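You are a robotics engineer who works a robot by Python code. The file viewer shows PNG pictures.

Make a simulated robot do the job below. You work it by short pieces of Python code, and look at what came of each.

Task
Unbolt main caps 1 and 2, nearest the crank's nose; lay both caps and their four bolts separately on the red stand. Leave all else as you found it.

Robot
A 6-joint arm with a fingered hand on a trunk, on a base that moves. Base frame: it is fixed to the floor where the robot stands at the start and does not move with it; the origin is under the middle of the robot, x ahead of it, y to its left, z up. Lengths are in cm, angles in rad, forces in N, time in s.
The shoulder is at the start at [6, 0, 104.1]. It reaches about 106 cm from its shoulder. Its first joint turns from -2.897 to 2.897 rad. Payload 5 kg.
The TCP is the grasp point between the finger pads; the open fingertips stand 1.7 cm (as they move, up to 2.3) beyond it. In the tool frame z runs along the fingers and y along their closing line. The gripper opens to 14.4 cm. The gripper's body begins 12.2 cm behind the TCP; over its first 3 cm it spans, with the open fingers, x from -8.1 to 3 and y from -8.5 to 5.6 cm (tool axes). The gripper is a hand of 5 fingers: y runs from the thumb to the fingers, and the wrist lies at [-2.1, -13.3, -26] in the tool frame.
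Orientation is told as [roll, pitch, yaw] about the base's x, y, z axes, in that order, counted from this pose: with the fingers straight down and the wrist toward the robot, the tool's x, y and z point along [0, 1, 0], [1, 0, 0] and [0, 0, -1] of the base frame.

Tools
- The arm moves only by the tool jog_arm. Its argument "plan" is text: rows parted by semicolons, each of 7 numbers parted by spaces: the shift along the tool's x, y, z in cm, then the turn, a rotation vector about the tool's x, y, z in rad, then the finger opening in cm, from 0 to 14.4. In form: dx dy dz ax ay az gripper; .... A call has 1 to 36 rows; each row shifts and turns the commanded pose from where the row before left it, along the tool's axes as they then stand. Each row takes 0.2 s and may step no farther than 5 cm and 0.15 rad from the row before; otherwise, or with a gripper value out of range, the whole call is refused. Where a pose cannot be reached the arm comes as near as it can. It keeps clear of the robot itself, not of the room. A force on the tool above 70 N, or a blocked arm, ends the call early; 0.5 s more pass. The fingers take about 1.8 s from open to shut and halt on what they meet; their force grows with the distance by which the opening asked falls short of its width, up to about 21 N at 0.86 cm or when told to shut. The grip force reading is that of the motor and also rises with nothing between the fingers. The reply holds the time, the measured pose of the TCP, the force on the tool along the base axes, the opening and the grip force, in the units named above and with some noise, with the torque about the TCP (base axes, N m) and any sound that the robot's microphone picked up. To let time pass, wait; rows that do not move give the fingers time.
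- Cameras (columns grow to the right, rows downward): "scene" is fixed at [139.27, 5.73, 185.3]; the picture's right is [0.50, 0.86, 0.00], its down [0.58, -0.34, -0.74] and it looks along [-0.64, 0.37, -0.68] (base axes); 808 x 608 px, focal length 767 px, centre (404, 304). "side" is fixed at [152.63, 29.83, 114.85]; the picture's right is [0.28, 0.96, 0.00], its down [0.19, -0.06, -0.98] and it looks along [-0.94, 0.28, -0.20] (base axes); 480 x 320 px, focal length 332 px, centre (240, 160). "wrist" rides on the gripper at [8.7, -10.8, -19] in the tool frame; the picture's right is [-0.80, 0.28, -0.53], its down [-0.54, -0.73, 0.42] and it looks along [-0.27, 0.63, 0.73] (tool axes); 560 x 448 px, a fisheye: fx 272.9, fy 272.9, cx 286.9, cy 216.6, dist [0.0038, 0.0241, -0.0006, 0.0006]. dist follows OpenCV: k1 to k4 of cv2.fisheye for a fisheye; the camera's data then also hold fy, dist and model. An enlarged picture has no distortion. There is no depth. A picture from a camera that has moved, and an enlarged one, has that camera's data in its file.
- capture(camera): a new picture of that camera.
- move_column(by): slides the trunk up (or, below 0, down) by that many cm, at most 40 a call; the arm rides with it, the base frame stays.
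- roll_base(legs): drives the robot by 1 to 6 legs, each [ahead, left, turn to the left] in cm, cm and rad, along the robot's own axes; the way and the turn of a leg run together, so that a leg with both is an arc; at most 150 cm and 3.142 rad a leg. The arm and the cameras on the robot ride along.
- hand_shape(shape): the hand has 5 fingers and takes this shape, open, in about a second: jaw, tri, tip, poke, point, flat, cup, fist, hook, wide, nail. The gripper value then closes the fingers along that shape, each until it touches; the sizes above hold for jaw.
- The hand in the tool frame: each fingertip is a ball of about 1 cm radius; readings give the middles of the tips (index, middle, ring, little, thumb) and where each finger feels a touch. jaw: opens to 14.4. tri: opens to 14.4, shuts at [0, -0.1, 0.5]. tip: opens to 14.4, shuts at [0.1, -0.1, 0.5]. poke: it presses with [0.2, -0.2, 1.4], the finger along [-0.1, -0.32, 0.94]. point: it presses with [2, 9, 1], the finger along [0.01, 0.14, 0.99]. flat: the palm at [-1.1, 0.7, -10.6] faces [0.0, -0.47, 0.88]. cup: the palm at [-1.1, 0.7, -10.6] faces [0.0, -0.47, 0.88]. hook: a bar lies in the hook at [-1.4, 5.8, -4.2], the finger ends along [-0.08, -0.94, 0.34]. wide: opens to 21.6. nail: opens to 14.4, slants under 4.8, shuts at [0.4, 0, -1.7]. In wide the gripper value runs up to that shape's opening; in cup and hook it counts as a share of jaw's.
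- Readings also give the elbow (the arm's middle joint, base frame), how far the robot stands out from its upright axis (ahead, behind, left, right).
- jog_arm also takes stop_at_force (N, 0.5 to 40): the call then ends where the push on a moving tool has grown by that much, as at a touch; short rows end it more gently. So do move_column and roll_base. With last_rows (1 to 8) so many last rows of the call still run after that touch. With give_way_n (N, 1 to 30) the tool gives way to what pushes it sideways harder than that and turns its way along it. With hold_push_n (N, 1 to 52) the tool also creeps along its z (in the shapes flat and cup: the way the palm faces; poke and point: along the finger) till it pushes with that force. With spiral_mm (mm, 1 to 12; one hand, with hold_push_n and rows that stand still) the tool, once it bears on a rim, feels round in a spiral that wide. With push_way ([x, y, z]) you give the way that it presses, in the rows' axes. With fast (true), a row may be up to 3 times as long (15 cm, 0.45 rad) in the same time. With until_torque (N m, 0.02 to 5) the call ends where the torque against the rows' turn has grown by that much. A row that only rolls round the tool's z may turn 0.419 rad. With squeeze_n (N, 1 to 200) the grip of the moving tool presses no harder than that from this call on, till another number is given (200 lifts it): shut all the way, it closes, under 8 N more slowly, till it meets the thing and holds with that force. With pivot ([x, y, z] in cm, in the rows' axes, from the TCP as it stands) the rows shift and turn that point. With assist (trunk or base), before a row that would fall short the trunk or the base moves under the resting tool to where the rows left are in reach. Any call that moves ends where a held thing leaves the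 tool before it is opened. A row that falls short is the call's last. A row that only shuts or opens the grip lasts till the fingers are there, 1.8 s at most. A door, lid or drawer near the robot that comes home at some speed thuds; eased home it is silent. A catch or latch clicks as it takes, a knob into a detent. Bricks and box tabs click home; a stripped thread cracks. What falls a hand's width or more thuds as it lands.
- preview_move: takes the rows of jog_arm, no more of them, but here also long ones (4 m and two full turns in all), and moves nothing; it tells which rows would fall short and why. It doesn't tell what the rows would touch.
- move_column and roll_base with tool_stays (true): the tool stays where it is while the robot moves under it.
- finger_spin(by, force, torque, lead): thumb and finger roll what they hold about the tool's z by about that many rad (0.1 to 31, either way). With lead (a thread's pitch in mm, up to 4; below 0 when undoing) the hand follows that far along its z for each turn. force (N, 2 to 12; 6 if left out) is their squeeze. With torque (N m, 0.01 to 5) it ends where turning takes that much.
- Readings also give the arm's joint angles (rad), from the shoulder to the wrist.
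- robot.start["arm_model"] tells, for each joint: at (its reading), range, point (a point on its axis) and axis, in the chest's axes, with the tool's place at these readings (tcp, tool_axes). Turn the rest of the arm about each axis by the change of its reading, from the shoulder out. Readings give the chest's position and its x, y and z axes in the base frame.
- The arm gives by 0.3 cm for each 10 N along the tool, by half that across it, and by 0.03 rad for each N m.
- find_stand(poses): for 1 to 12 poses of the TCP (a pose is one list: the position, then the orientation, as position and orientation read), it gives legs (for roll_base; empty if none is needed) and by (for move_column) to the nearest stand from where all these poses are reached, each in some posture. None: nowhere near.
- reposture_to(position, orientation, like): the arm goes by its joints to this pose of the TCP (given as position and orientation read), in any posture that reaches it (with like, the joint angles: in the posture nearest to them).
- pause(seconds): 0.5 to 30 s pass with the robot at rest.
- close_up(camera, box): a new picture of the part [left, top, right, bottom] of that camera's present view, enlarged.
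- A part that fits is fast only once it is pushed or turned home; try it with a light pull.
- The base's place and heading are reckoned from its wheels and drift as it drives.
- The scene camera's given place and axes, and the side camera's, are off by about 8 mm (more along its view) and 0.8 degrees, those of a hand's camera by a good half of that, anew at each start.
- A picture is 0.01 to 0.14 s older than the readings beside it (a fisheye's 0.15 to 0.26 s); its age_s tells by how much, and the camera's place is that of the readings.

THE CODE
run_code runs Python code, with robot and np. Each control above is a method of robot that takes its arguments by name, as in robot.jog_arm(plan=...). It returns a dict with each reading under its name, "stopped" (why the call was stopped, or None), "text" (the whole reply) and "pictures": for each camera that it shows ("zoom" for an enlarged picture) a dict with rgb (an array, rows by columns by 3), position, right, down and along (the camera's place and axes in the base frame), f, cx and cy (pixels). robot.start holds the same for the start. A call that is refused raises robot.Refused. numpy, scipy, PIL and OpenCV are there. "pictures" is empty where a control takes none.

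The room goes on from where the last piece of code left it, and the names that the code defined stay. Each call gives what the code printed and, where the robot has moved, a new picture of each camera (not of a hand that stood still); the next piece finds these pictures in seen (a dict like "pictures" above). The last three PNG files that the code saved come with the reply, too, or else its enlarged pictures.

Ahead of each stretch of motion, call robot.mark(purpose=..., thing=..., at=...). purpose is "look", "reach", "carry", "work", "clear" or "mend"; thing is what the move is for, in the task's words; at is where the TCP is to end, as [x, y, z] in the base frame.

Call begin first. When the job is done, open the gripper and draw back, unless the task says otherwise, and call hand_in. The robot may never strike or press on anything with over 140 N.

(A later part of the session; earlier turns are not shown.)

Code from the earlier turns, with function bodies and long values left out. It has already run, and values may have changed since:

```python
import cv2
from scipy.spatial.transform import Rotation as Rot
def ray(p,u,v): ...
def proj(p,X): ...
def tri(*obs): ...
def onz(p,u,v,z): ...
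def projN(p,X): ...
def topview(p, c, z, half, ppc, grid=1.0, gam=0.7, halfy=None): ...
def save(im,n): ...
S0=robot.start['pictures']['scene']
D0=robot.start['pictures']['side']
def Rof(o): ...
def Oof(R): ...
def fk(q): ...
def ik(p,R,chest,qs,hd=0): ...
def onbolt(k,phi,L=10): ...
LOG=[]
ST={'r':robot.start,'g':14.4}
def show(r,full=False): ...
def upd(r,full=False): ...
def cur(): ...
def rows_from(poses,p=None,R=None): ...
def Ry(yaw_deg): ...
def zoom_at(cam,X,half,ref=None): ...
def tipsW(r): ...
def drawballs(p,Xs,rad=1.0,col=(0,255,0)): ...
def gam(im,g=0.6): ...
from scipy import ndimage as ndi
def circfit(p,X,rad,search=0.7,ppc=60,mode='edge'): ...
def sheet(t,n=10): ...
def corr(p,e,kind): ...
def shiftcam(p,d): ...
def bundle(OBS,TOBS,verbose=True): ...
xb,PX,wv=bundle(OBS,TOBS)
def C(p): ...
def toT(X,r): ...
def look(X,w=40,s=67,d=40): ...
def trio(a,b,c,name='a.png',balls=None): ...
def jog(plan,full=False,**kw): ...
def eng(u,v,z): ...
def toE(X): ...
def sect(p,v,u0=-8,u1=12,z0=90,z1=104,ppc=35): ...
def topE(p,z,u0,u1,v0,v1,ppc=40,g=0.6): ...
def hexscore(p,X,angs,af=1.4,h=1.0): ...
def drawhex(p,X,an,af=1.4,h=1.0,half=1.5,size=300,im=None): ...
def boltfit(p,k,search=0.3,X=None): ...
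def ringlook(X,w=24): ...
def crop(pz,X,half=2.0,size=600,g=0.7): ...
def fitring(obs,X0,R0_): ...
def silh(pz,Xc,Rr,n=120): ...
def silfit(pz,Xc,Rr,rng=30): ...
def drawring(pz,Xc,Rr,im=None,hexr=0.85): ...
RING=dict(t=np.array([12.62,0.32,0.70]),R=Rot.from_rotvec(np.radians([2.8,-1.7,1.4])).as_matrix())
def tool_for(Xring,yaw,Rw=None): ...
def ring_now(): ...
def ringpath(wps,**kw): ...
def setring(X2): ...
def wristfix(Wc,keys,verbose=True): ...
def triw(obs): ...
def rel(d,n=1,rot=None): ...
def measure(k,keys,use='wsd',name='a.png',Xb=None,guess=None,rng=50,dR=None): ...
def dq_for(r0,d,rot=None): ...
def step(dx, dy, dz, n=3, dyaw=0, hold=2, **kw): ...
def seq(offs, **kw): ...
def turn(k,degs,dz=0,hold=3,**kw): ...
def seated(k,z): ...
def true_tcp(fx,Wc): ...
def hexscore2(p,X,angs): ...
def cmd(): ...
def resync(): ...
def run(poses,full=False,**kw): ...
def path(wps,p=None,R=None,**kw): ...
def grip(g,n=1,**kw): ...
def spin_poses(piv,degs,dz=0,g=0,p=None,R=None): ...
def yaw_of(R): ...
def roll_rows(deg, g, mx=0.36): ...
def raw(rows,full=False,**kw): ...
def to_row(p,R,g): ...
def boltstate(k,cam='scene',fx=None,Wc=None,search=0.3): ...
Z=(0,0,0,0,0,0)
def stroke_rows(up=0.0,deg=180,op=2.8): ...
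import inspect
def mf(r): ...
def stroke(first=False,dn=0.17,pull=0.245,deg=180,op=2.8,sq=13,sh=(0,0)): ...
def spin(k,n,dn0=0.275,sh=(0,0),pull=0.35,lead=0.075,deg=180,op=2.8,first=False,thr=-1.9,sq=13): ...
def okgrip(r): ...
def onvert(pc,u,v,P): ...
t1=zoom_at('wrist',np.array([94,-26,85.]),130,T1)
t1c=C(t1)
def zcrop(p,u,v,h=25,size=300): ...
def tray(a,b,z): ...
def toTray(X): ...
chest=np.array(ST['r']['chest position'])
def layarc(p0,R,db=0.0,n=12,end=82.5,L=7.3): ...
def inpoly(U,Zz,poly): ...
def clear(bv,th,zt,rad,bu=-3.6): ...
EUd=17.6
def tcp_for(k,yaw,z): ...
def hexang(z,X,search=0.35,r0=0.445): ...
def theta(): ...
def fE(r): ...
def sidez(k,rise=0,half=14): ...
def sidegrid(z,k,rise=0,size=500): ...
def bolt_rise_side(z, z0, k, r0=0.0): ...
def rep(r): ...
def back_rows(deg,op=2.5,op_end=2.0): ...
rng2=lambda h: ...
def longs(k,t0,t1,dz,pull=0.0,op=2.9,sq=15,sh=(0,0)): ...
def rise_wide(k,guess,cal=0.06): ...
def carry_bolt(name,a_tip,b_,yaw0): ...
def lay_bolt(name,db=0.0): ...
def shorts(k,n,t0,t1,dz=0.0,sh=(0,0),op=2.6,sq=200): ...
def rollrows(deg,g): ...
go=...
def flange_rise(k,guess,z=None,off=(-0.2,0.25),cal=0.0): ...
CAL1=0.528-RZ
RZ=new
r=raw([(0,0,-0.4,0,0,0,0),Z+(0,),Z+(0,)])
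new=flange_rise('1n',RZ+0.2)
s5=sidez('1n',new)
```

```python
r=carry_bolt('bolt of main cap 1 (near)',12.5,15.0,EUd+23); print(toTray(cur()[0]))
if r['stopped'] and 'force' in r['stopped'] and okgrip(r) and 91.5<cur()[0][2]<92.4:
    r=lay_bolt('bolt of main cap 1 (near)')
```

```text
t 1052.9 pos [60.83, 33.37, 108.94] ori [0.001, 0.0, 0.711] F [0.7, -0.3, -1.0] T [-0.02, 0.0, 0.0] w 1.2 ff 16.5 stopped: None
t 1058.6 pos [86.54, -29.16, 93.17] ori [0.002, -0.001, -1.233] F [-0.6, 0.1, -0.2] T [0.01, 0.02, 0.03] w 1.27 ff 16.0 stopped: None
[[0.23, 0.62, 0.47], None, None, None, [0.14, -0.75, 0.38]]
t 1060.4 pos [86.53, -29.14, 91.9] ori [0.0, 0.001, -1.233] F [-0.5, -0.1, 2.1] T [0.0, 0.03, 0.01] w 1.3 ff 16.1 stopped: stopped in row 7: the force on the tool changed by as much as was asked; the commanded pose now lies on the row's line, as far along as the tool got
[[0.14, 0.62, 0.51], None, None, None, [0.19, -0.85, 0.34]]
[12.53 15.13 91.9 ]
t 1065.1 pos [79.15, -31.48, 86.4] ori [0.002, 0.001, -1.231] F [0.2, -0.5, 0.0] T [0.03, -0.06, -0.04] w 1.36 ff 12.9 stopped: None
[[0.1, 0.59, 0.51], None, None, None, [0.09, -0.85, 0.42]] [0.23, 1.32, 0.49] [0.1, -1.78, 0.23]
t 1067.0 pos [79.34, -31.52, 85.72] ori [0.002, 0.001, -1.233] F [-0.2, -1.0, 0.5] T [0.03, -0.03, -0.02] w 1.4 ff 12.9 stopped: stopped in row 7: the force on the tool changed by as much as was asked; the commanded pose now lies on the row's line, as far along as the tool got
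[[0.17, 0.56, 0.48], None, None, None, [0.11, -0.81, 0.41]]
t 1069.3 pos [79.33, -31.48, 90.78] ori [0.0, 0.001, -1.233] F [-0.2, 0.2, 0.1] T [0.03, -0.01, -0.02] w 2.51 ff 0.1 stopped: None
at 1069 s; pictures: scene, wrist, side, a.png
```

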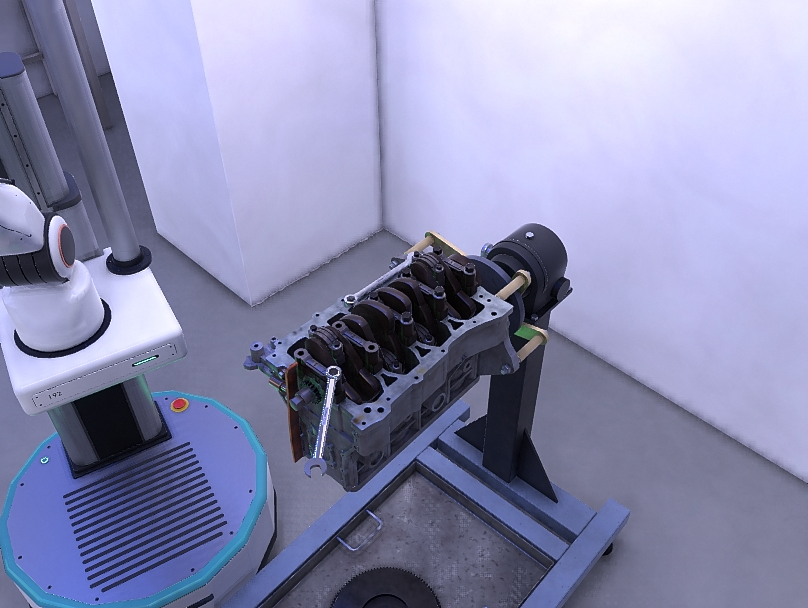

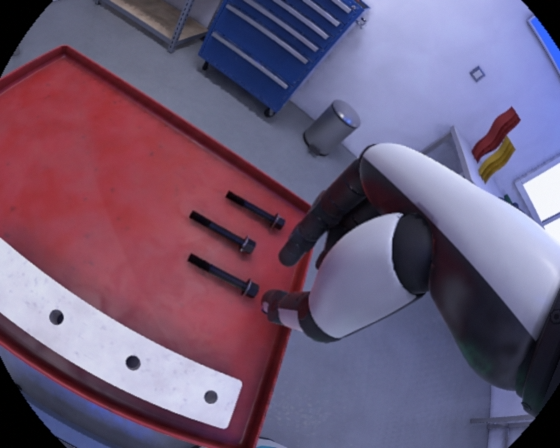

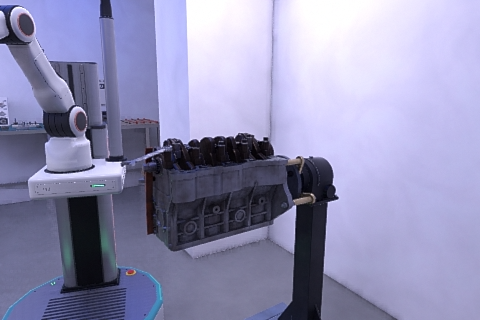

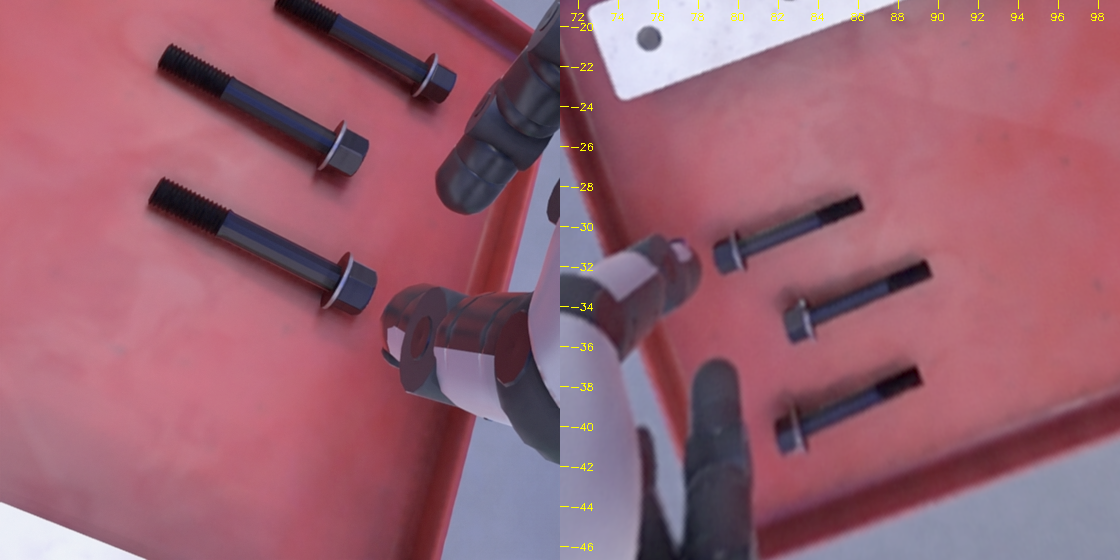

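```python
for i,r_ in enumerate(LOG):
    if r_['clock']<125 and r_.get('shape') in ('tri','jaw','nail'):
        f=np.array(r_['fingertips']); t=r_.get('touch')
        print(i,'%.0f'%r_['clock'],r_['shape'],np.round(r_['position'],1),np.round(r_['orientation'],2),'w %.1f ff %.0f'%(r_['grip_width'],r_['finger_force']),'F',r_['contact_force'],f[0],f[1],f[4],[None if x is None else x for x in (t[0],t[1],t[4])] if t else None)
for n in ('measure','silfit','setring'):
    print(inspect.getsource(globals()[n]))
print(RING)
```

```text
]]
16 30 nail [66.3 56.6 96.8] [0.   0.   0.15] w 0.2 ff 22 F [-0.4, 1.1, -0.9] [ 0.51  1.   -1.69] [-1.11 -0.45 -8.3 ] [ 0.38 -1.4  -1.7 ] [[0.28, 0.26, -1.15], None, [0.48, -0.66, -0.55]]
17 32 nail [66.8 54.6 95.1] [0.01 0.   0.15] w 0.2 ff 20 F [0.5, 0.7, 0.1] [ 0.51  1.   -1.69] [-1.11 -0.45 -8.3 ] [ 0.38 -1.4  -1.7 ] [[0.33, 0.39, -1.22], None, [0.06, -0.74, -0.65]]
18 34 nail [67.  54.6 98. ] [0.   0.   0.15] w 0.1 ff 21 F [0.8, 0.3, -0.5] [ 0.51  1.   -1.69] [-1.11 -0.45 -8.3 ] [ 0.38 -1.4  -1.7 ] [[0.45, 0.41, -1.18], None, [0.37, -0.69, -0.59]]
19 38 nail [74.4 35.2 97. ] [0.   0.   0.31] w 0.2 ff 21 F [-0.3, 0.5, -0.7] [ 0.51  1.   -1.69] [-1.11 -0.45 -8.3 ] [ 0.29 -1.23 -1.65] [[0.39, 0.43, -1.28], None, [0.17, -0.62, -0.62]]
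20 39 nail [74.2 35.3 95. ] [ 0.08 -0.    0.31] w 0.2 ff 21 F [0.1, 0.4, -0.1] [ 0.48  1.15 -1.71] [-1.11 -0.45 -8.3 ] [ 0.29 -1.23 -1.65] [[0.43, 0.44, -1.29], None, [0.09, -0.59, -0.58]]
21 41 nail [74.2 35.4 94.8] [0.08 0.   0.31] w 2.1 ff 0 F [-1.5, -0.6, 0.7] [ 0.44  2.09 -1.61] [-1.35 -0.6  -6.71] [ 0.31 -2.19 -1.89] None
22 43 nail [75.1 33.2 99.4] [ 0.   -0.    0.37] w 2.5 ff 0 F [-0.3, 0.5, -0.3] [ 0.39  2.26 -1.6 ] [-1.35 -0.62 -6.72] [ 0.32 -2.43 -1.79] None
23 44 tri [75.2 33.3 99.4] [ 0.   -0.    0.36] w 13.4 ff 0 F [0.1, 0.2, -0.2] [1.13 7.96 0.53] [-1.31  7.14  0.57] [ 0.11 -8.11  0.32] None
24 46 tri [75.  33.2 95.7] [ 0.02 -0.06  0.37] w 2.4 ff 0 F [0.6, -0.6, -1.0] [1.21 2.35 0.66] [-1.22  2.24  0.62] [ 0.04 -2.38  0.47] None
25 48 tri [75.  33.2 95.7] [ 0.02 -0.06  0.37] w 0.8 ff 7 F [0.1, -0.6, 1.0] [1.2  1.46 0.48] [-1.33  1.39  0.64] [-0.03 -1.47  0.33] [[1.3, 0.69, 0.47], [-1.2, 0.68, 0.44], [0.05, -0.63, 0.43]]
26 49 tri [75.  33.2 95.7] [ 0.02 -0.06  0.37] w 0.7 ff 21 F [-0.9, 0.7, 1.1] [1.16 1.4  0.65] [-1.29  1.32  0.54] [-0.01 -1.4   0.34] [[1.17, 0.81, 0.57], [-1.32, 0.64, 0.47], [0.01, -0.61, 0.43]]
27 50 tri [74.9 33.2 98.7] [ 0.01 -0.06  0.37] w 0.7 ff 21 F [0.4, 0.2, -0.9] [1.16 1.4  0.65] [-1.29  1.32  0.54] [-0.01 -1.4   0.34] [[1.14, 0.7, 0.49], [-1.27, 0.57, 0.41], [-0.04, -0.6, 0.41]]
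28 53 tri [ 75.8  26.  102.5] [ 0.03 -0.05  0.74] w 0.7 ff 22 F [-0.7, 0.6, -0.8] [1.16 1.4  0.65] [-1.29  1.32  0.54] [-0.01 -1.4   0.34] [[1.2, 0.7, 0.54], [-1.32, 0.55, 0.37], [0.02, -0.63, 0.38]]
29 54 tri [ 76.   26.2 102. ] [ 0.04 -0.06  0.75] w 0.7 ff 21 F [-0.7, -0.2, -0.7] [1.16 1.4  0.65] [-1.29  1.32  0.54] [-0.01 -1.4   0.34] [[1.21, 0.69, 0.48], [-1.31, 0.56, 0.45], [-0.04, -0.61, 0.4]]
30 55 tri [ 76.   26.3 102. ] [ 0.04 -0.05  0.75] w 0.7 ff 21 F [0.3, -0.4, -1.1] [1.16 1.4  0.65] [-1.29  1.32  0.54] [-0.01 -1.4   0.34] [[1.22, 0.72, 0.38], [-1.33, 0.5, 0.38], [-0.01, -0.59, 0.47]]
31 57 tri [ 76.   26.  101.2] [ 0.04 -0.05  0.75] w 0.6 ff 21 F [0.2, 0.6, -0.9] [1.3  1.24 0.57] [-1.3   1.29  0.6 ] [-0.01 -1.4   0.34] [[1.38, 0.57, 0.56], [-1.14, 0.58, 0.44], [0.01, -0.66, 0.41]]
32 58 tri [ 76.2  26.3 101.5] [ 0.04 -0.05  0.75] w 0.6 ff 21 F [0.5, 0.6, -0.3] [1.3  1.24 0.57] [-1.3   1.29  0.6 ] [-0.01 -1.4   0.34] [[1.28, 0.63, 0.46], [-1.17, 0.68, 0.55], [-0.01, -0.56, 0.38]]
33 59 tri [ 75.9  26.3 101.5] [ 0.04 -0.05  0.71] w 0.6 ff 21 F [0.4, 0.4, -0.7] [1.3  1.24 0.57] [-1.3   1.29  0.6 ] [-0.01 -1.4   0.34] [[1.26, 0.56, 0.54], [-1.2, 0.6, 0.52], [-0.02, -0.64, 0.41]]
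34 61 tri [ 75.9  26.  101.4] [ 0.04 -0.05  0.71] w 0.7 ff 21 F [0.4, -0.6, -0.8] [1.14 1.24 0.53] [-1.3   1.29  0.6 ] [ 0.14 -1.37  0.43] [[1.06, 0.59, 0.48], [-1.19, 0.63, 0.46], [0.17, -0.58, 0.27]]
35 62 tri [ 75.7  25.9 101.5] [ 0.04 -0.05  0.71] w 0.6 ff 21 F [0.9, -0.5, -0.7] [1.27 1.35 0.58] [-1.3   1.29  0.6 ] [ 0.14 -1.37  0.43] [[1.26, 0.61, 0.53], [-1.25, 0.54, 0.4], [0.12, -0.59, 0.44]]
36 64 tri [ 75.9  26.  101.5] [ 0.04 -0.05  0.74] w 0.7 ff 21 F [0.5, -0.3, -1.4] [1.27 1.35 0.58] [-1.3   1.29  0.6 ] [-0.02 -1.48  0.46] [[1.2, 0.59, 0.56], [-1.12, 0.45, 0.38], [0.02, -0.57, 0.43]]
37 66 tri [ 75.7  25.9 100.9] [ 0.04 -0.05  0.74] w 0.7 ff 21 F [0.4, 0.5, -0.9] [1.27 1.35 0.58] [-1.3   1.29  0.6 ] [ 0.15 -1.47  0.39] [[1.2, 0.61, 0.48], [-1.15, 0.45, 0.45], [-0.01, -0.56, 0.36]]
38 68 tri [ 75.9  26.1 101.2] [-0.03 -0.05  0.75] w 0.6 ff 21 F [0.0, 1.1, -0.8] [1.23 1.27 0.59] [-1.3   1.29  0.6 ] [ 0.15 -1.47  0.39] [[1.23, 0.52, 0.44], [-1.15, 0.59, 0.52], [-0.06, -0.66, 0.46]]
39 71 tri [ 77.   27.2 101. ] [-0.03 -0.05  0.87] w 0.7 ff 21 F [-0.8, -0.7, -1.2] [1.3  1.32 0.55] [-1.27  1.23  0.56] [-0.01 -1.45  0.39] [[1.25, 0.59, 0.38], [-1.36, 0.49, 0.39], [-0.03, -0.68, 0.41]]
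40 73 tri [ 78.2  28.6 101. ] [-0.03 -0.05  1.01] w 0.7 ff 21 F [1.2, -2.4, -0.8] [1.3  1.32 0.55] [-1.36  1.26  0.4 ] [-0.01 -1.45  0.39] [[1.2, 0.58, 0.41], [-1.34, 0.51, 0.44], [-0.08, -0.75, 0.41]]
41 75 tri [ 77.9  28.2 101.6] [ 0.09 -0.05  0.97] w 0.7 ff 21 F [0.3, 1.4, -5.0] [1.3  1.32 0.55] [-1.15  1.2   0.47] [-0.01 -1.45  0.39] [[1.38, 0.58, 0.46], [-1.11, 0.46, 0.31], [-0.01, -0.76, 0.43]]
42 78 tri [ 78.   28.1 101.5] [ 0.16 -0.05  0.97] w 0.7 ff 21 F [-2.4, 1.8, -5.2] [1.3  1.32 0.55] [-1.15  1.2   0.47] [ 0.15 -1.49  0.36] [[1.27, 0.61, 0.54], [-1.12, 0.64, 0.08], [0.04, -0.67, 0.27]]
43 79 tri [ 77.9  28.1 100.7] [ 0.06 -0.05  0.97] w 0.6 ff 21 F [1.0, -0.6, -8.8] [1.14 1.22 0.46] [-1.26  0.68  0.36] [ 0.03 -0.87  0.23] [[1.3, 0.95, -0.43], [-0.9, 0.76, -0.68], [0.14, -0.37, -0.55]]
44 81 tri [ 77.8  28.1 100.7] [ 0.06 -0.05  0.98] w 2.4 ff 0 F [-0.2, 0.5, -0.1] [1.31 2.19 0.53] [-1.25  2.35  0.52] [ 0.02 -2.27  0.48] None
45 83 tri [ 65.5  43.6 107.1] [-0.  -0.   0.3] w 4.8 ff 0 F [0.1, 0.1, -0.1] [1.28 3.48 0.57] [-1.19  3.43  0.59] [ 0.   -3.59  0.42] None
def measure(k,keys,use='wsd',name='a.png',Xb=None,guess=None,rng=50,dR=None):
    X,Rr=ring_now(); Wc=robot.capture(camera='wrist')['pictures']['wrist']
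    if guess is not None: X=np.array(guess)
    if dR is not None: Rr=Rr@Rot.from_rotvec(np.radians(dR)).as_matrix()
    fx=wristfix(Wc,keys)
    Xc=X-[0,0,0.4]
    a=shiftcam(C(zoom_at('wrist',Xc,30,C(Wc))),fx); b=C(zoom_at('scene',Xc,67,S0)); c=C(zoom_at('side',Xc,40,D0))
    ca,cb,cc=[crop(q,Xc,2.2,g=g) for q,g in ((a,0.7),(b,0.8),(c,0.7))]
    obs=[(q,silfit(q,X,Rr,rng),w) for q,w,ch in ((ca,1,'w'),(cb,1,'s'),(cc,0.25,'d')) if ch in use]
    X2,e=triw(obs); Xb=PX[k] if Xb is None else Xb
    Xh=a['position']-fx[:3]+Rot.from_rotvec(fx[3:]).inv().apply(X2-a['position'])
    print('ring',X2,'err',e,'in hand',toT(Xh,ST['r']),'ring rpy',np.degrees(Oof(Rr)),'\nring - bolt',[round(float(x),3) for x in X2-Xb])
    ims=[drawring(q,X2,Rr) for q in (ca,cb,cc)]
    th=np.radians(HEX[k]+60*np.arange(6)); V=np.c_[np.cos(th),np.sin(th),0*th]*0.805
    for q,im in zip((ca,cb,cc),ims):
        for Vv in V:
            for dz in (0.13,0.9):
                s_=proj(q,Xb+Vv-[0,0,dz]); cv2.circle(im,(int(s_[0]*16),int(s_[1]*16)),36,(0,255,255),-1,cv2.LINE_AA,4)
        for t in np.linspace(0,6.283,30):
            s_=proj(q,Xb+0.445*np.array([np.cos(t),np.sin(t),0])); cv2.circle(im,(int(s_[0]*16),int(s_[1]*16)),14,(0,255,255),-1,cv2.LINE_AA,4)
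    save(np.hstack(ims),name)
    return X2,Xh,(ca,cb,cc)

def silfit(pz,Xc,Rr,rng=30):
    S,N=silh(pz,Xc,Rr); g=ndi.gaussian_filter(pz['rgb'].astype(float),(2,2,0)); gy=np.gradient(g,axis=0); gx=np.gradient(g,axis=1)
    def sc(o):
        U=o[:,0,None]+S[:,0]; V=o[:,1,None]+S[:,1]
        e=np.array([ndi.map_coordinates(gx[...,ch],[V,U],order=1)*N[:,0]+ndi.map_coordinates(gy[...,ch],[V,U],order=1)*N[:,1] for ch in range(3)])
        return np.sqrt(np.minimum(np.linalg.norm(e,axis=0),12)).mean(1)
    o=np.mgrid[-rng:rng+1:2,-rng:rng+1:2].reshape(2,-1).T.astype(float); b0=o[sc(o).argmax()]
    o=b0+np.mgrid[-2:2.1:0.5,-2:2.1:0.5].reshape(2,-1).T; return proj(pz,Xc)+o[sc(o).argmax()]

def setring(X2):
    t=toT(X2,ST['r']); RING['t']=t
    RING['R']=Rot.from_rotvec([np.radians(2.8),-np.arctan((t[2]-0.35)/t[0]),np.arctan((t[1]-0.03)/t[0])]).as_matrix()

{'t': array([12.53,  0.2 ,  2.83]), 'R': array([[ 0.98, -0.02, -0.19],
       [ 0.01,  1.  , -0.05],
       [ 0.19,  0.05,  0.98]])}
at 1069 s; pictures: none, as the robot has not moved
```

```python
Xs=PX['1f']+np.array([6.5,-4.6,-0.6])
sp_s=C(zoom_at('scene',Xs,85,S0)); sp_d=C(zoom_at('side',Xs,40,D0))
save(topview(sp_s,Xs[:2],100.6,11,40,grid=1),'a.png'); save(cv2.resize(gam(sp_d['rgb'],0.7),(1200,800),interpolation=cv2.INTER_CUBIC),'b.png')
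rl=C(zoom_at('scene',np.array([65.5,61,95.5]),85,S0)); save(topview(rl,(64.5,61),95.35,12,36,grid=1),'c.png')
```

```text
at 1069 s; pictures: a.png, b.png, c.png
```

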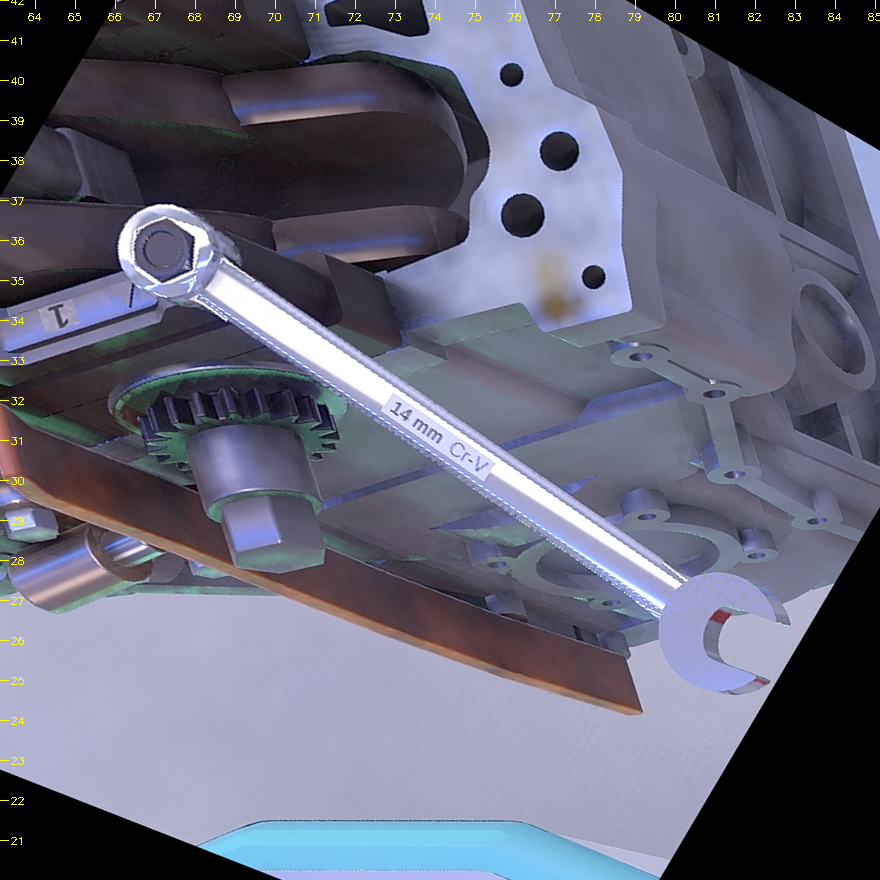

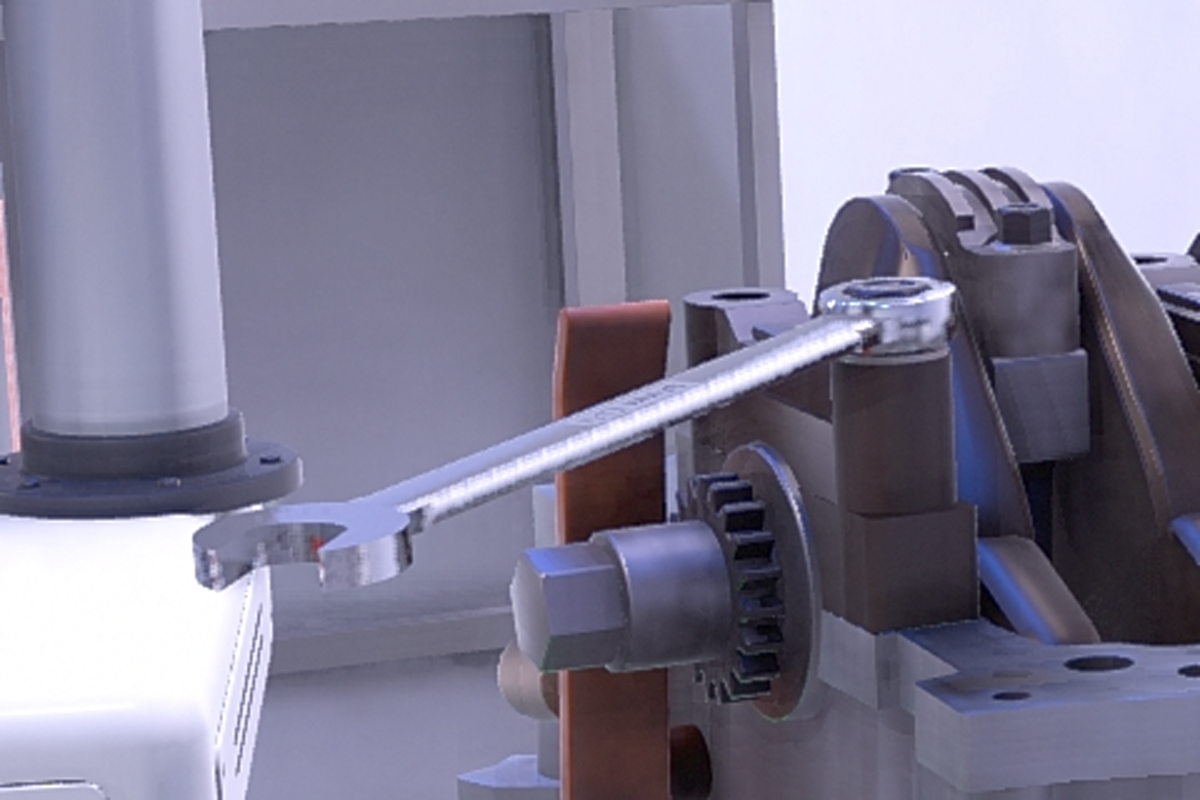

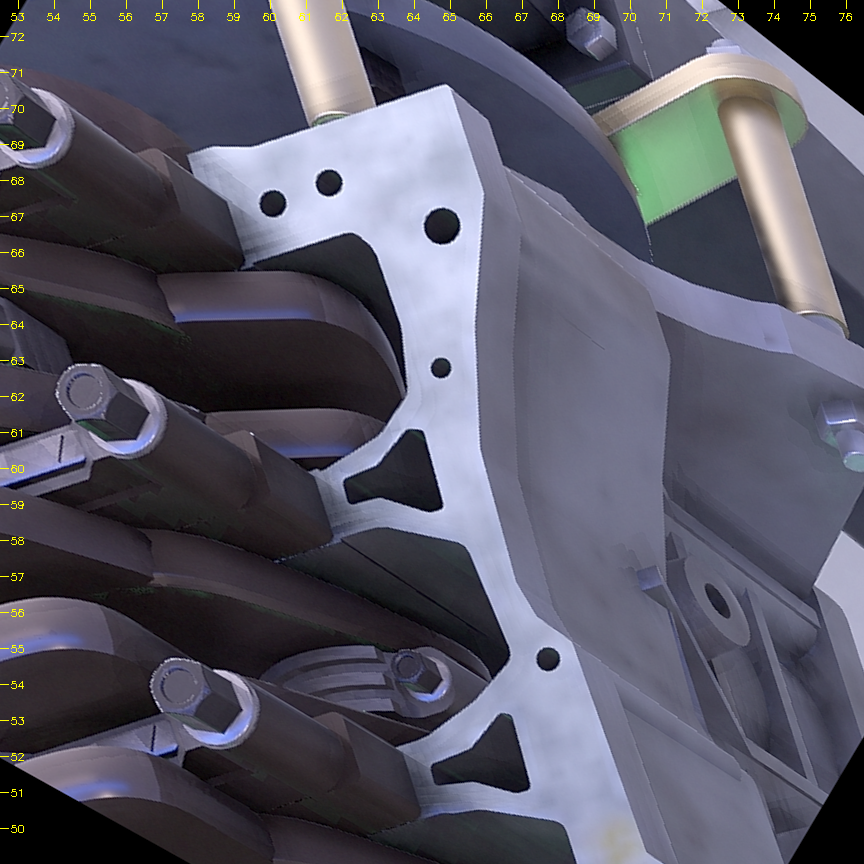

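```python
def tv2px(p,c,z,half,ppc,px,py):
    X=np.array([c[0]+(px-half*ppc)/ppc,c[1]-(py-half*ppc)/ppc,z]); return proj(p,X)
kd=sp_d['rgb'].shape[1]/1200
jz=crop(sp_s,np.array([81.6,26,100.6]),2.5,600,0.9); jd=crop(sp_d,np.array([81.6,26,100.3]),2.5,600,0.8)
rz=crop(sp_s,PX['1f'],2.5,600,0.9); rd=crop(sp_d,PX['1f'],2.5,600,0.8)
save(np.vstack([np.hstack([jz['rgb'],jd['rgb']]),np.hstack([rz['rgb'],rd['rgb']])]),'a.png')
for a_,b_ in (((790,624),(321,552)),((757,691),(195,548))):
    print(tri((sp_s,*tv2px(sp_s,Xs[:2],100.6,11,40,*a_)),(sp_d,b_[0]*kd,b_[1]*kd)))
for i in (23,24,26,27,28,37,38,40,41,42): print(i,np.round(LOG[i]['position'],2),LOG[i]['orientation'],LOG[i]['wrist_torque'])
```

```text
(array([ 82.49,  26.62, 100.06]), array([0.08, 0.08]))
(array([ 81.65,  24.93, 100.04]), array([0.07, 0.07]))
23 [75.15 33.26 99.44] [0.002, -0.002, 0.365] [-0.03, 0.0, 0.02]
24 [75.01 33.24 95.73] [0.015, -0.056, 0.374] [-0.01, 0.0, 0.01]
26 [75.01 33.23 95.71] [0.015, -0.056, 0.372] [-0.01, 0.04, -0.05]
27 [74.9  33.18 98.67] [0.012, -0.055, 0.372] [-0.04, 0.0, 0.02]
28 [ 75.77  25.97 102.49] [0.028, -0.051, 0.745] [-0.03, -0.02, -0.03]
37 [ 75.72  25.93 100.88] [0.043, -0.052, 0.737] [0.0, 0.03, -0.09]
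38 [ 75.92  26.06 101.24] [-0.026, -0.051, 0.75] [0.0, 0.0, -0.02]
40 [ 78.17  28.63 101.03] [-0.028, -0.052, 1.014] [0.02, 0.04, 0.0]
41 [ 77.89  28.25 101.58] [0.092, -0.047, 0.969] [-0.06, -0.02, -0.05]
42 [ 78.04  28.12 101.51] [0.16, -0.048, 0.966] [-0.01, -0.03, -0.09]
at 1069 s; pictures: a.png
```

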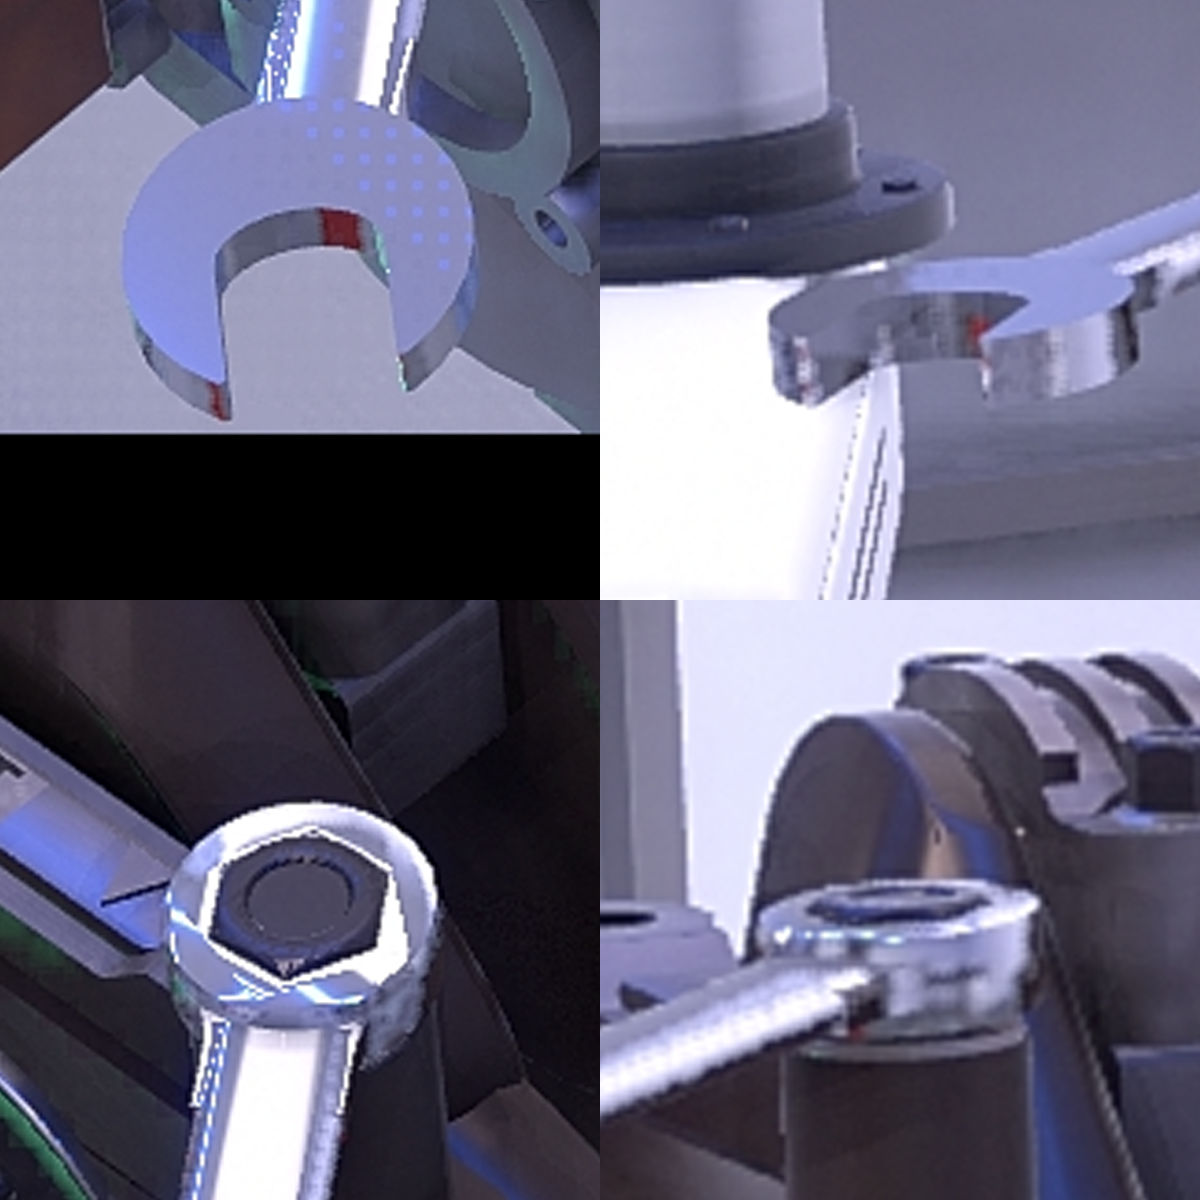

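```python
Wl=C(seen['wrist']); k=t1['rgb'].shape[0]/900
for a_,b_ in (((133,362),(501,657)),((56,317),(422,582))):
    X_,e=tri((Wl,*a_),(t1c,b_[0]*k,b_[1]*k)); print(toTray(X_),e)
hd=np.radians(-35.05); hv=np.array([np.cos(hd),np.sin(hd),0]); RC=np.array([*PX['1f'][:2],100.67]); sag=np.radians(2.95)
Rsp=Ry(54.95)@Rot.from_rotvec([0,sag,0]).as_matrix(); print('tool x (to ring)',Rsp[:,0])
Rg=Rsp@Rot.from_rotvec([-0.06,0,0]).as_matrix(); print(Oof(Rg), 'old',Oof(Ry(21.4)@Rot.from_rotvec([-0.06,0,0]).as_matrix()))
Pg=RC-4.0*Rsp[:,0]-Rg@np.array([0,-0.02,0.47]); print(Pg)
for nm,t in (('index',[1.2,1.35,0.58]),('mid',[-1.28,1.3,0.56]),('thumb',[0,-1.4,0.36])): print(nm,Rsp.T@(Pg+Rg@np.array(t)-RC))
q,e=ik(Pg,Rg,chest,LOG[-8]['joint angles']); print(q,e)
```

```text
[12.56  3.49 87.58] [0.04 0.04]
[19.14  3.36 87.52] [0.05 0.05]
tool x (to ring) [-0.82  0.57  0.05]
[ 0.05 -0.06  0.96] old [ 0.   -0.06  0.37]
[ 70.91  33.29 100.93]
index [-2.8   1.37  0.03]
mid [-5.28  1.32  0.01]
thumb [-4.   -1.38 -0.03]
[ 0.11  0.46  0.    1.72  0.14  0.87 -0.59] 2.541893885117586e-14
at 1069 s; pictures: none, as the robot has not moved
```

```python
robot.mark(purpose='reach',thing='spanner on the far bolt of cap 1',at=list(Pg))
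r=upd(robot.hand_shape(shape='tri')); ST['g']=14.4
ROx=np.array([0.03,0.08,0])
ps=path([((78,-22,101),Ry(-55),9),((72,16,109),Ry(25),4),(Pg-ROx+[0,-1,6],Rg,3.0),(Pg-ROx+[0,0,2.3],Rg,3.0)],step=4.2,astep=0.14,blend=5); ps+=[ps[-1]]
print(len(ps)); r=run(ps)
Wc=robot.capture(camera='wrist')['pictures']['wrist']
fx=wristfix(Wc,['3n','3f','4n','4f','5f']); tt=true_tcp(fx,Wc); print('true tcp',tt,'reading',cur()[0],'cmd',cmd()[0],'want',Pg,r['fingertips'])
a,b,c=look(Pg+[0,0,0.3],w=55,s=67,d=35); trio(a,b,c)
```

```text
t 1070.2 pos [79.32, -31.49, 90.77] ori [0.0, 0.001, -1.233] F [-0.2, 0.7, -0.3] T [0.02, -0.01, 0.04] w 13.6 ff 0.1 stopped: None
21
t 1075.6 pos [70.89, 33.13, 103.3] ori [0.052, -0.061, 0.957] F [-0.2, -0.9, -0.1] T [-0.02, 0.01, -0.02] w 3.19 ff 0.1 stopped: None
wrist fix [-0.05  0.15 -0.06] [0.2  0.04 0.12] {'3n': 0.01, '3f': 0.01, '4n': 0.01, '4f': 0.02, '5f': 0.01}
true tcp [ 70.82  33.38 103.25] reading [ 70.89  33.13 103.3 ] cmd [ 70.88  33.21 103.23] want [ 70.91  33.29 100.93] [[1.26, 2.54, 0.48], [-1.17, 2.52, 0.51], [-3.47, -1.0, -7.81], [-5.28, -1.24, -8.76], [0.02, -2.6, 0.37]]
at 1076 s; pictures: scene, wrist, side, a.png, s_a.png
```

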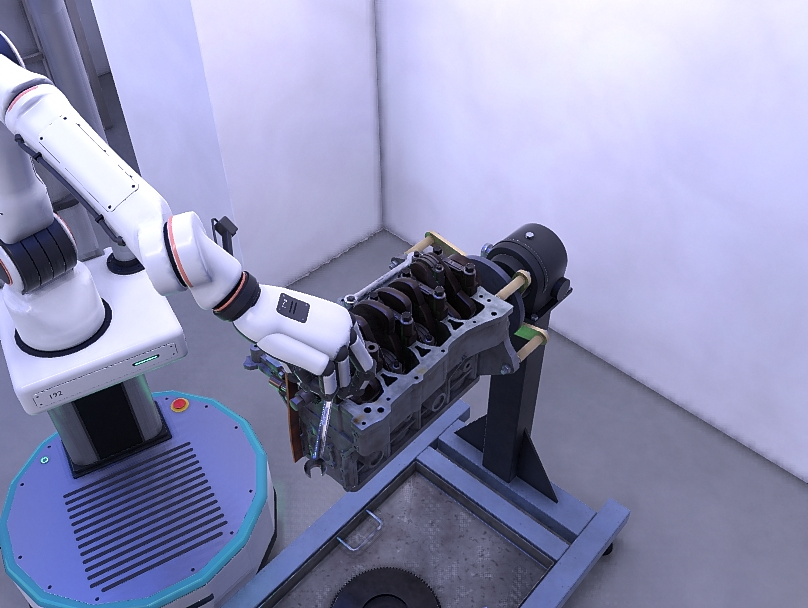

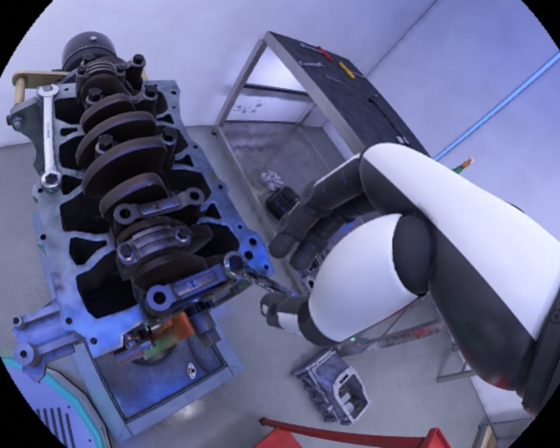

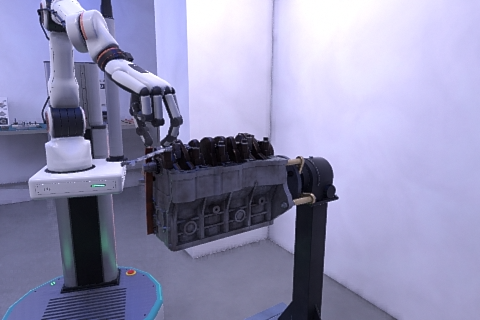

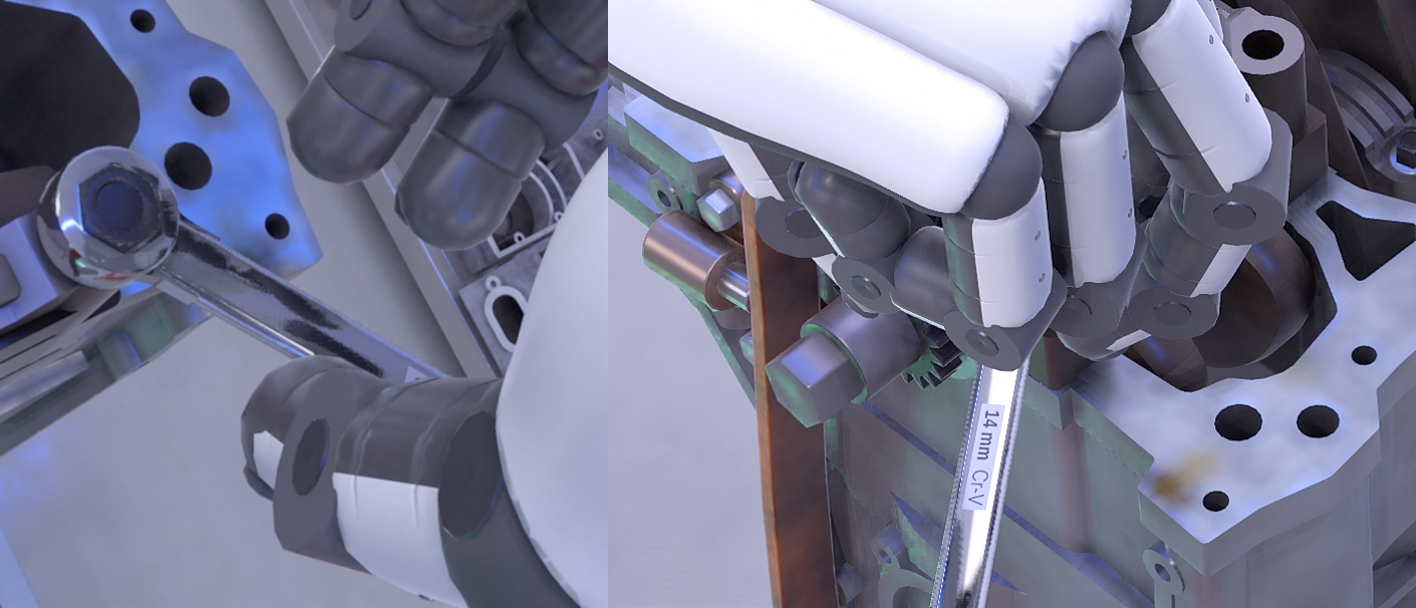

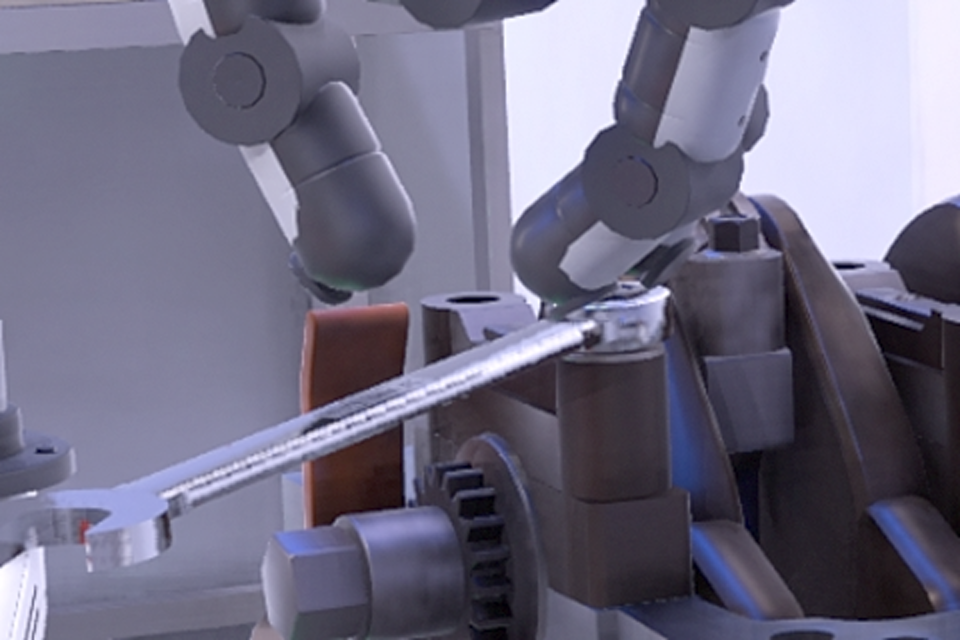

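```python
p,R=cmd()
r=run([(p+[0.04,-0.04,-1.3],R,2.6),(p+[0.06,-0.06,-2.32],R,2.3),(p+[0.06,-0.06,-2.32],R,2.3)],stop_at_force=4)
if not r['stopped']:
    r=raw([Z+(0,)]*2,squeeze_n=7); print(r['touch'],r['fingertips'])
    r=raw([Z+(0,)]*3,squeeze_n=200); print(r['touch'],r['fingertips'],'F tool',cmd()[1].T@mf(r))
a,b,c=look(Pg+[0,0,0.0],w=55,s=67,d=35); trio(a,b,c)
```

```text
t 1077.2 pos [70.95, 33.0, 100.89] ori [0.053, -0.058, 0.956] F [0.2, -1.0, -0.4] T [0.0, -0.02, -0.02] w 2.18 ff 0.1 stopped: None
t 1078.9 pos [70.98, 33.04, 100.88] ori [0.049, -0.058, 0.956] F [1.0, 1.6, 0.4] T [0.04, 0.01, -0.02] w 0.85 ff 6.7 stopped: None
[[1.27, 0.72, 0.62], [-1.12, 0.76, 0.53], None, None, [-0.06, -0.49, 0.48]] [[1.2, 1.52, 0.64], [-1.14, 1.46, 0.47], [-3.49, -0.91, -8.83], [-5.04, -0.94, -9.75], [-0.03, -1.36, 0.32]]
t 1079.7 pos [70.98, 33.02, 100.85] ori [0.049, -0.058, 0.954] F [1.5, 1.4, 0.2] T [0.01, -0.03, -0.03] w 0.87 ff 21.1 stopped: None
[[1.32, 0.83, 0.47], [-1.07, 0.81, 0.48], None, None, [0.03, -0.48, 0.4]] [[1.34, 1.51, 0.54], [-1.14, 1.46, 0.47], [-3.52, -0.63, -9.17], [-5.19, -0.73, -9.98], [0.04, -1.3, 0.44]] F tool [0.07 1.72 0.14]
at 1080 s; pictures: scene, wrist, side, a.png, s_a.png
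```

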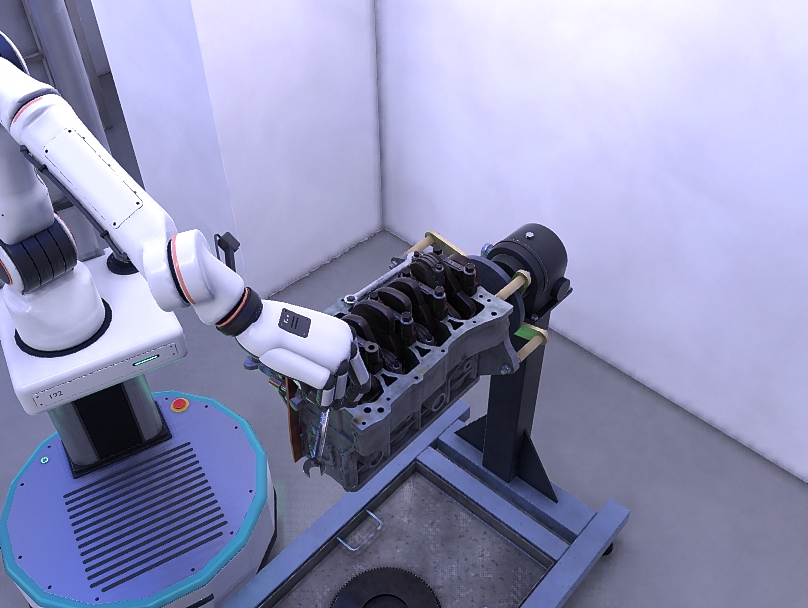

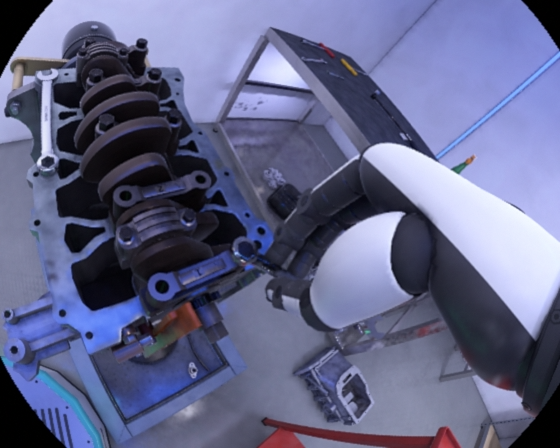

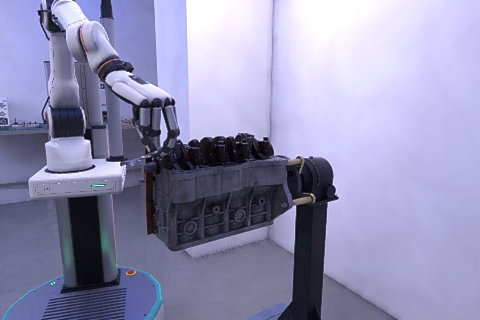

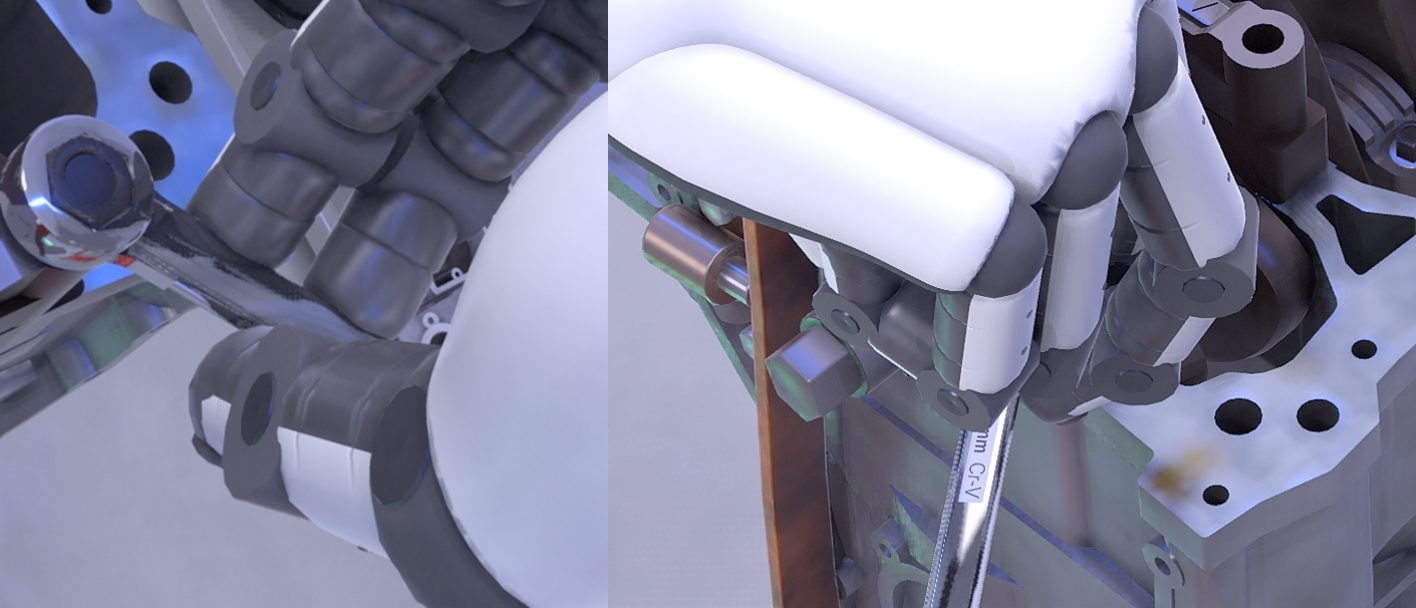

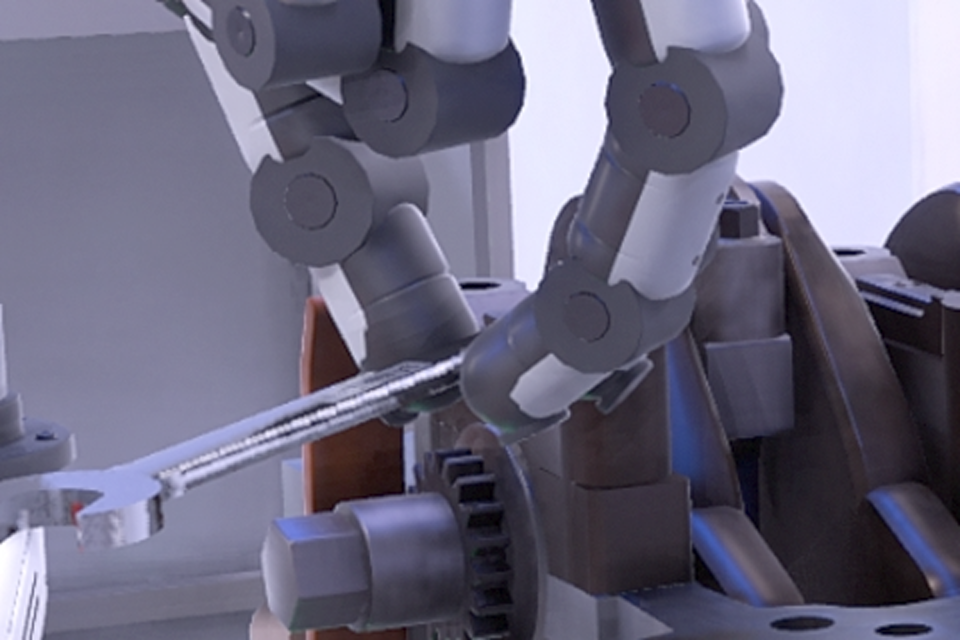

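```python
robot.mark(purpose='carry',thing='spanner back to its place on the far rail',at=[65.0,65.0,96.9])
p,R=cmd(); ringT=np.array([4.0,0.1,0.47]); ringW=p+R@ringT+0.1*R[:,1]
def about(ang,up):
    Rn=Rot.from_rotvec(-ang*Ry(54.95)[:,1]).as_matrix()@R; return (ringW-Rn@ringT+[0,0,up],Rn,0)
ps=[about(sag*0.5,0),about(sag*0.95,0.03),about(sag*0.95,0.2),about(sag*0.95,0.45),about(sag*0.95,0.7),about(sag*0.95,0.7),about(sag*0.95,0.7)]
print(Oof(ps[-1][1]),ps[-1][1][:,0])
r=run(ps,stop_at_force=3.5); print(r['touch'],'F tool',cmd()[1].T@mf(r))
a,b,c=look(PX['1f']+[0.5,-0.5,0.0],w=35,s=67,d=35); trio(a,b,c)
```

```text
[ 0.   -0.06  0.96] [-0.82  0.57  0.  ]
t 1081.3 pos [71.04, 33.14, 101.55] ori [0.005, -0.06, 0.957] F [-0.6, -0.2, -1.7] T [0.02, 0.07, -0.04] w 0.88 ff 21.1 stopped: None
[[1.34, 0.68, 0.49], [-1.15, 0.78, 0.55], None, None, [-0.08, -0.48, 0.42]] F tool [-0.4   0.15  0.97]
at 1081 s; pictures: scene, wrist, side, a.png, s_a.png
```

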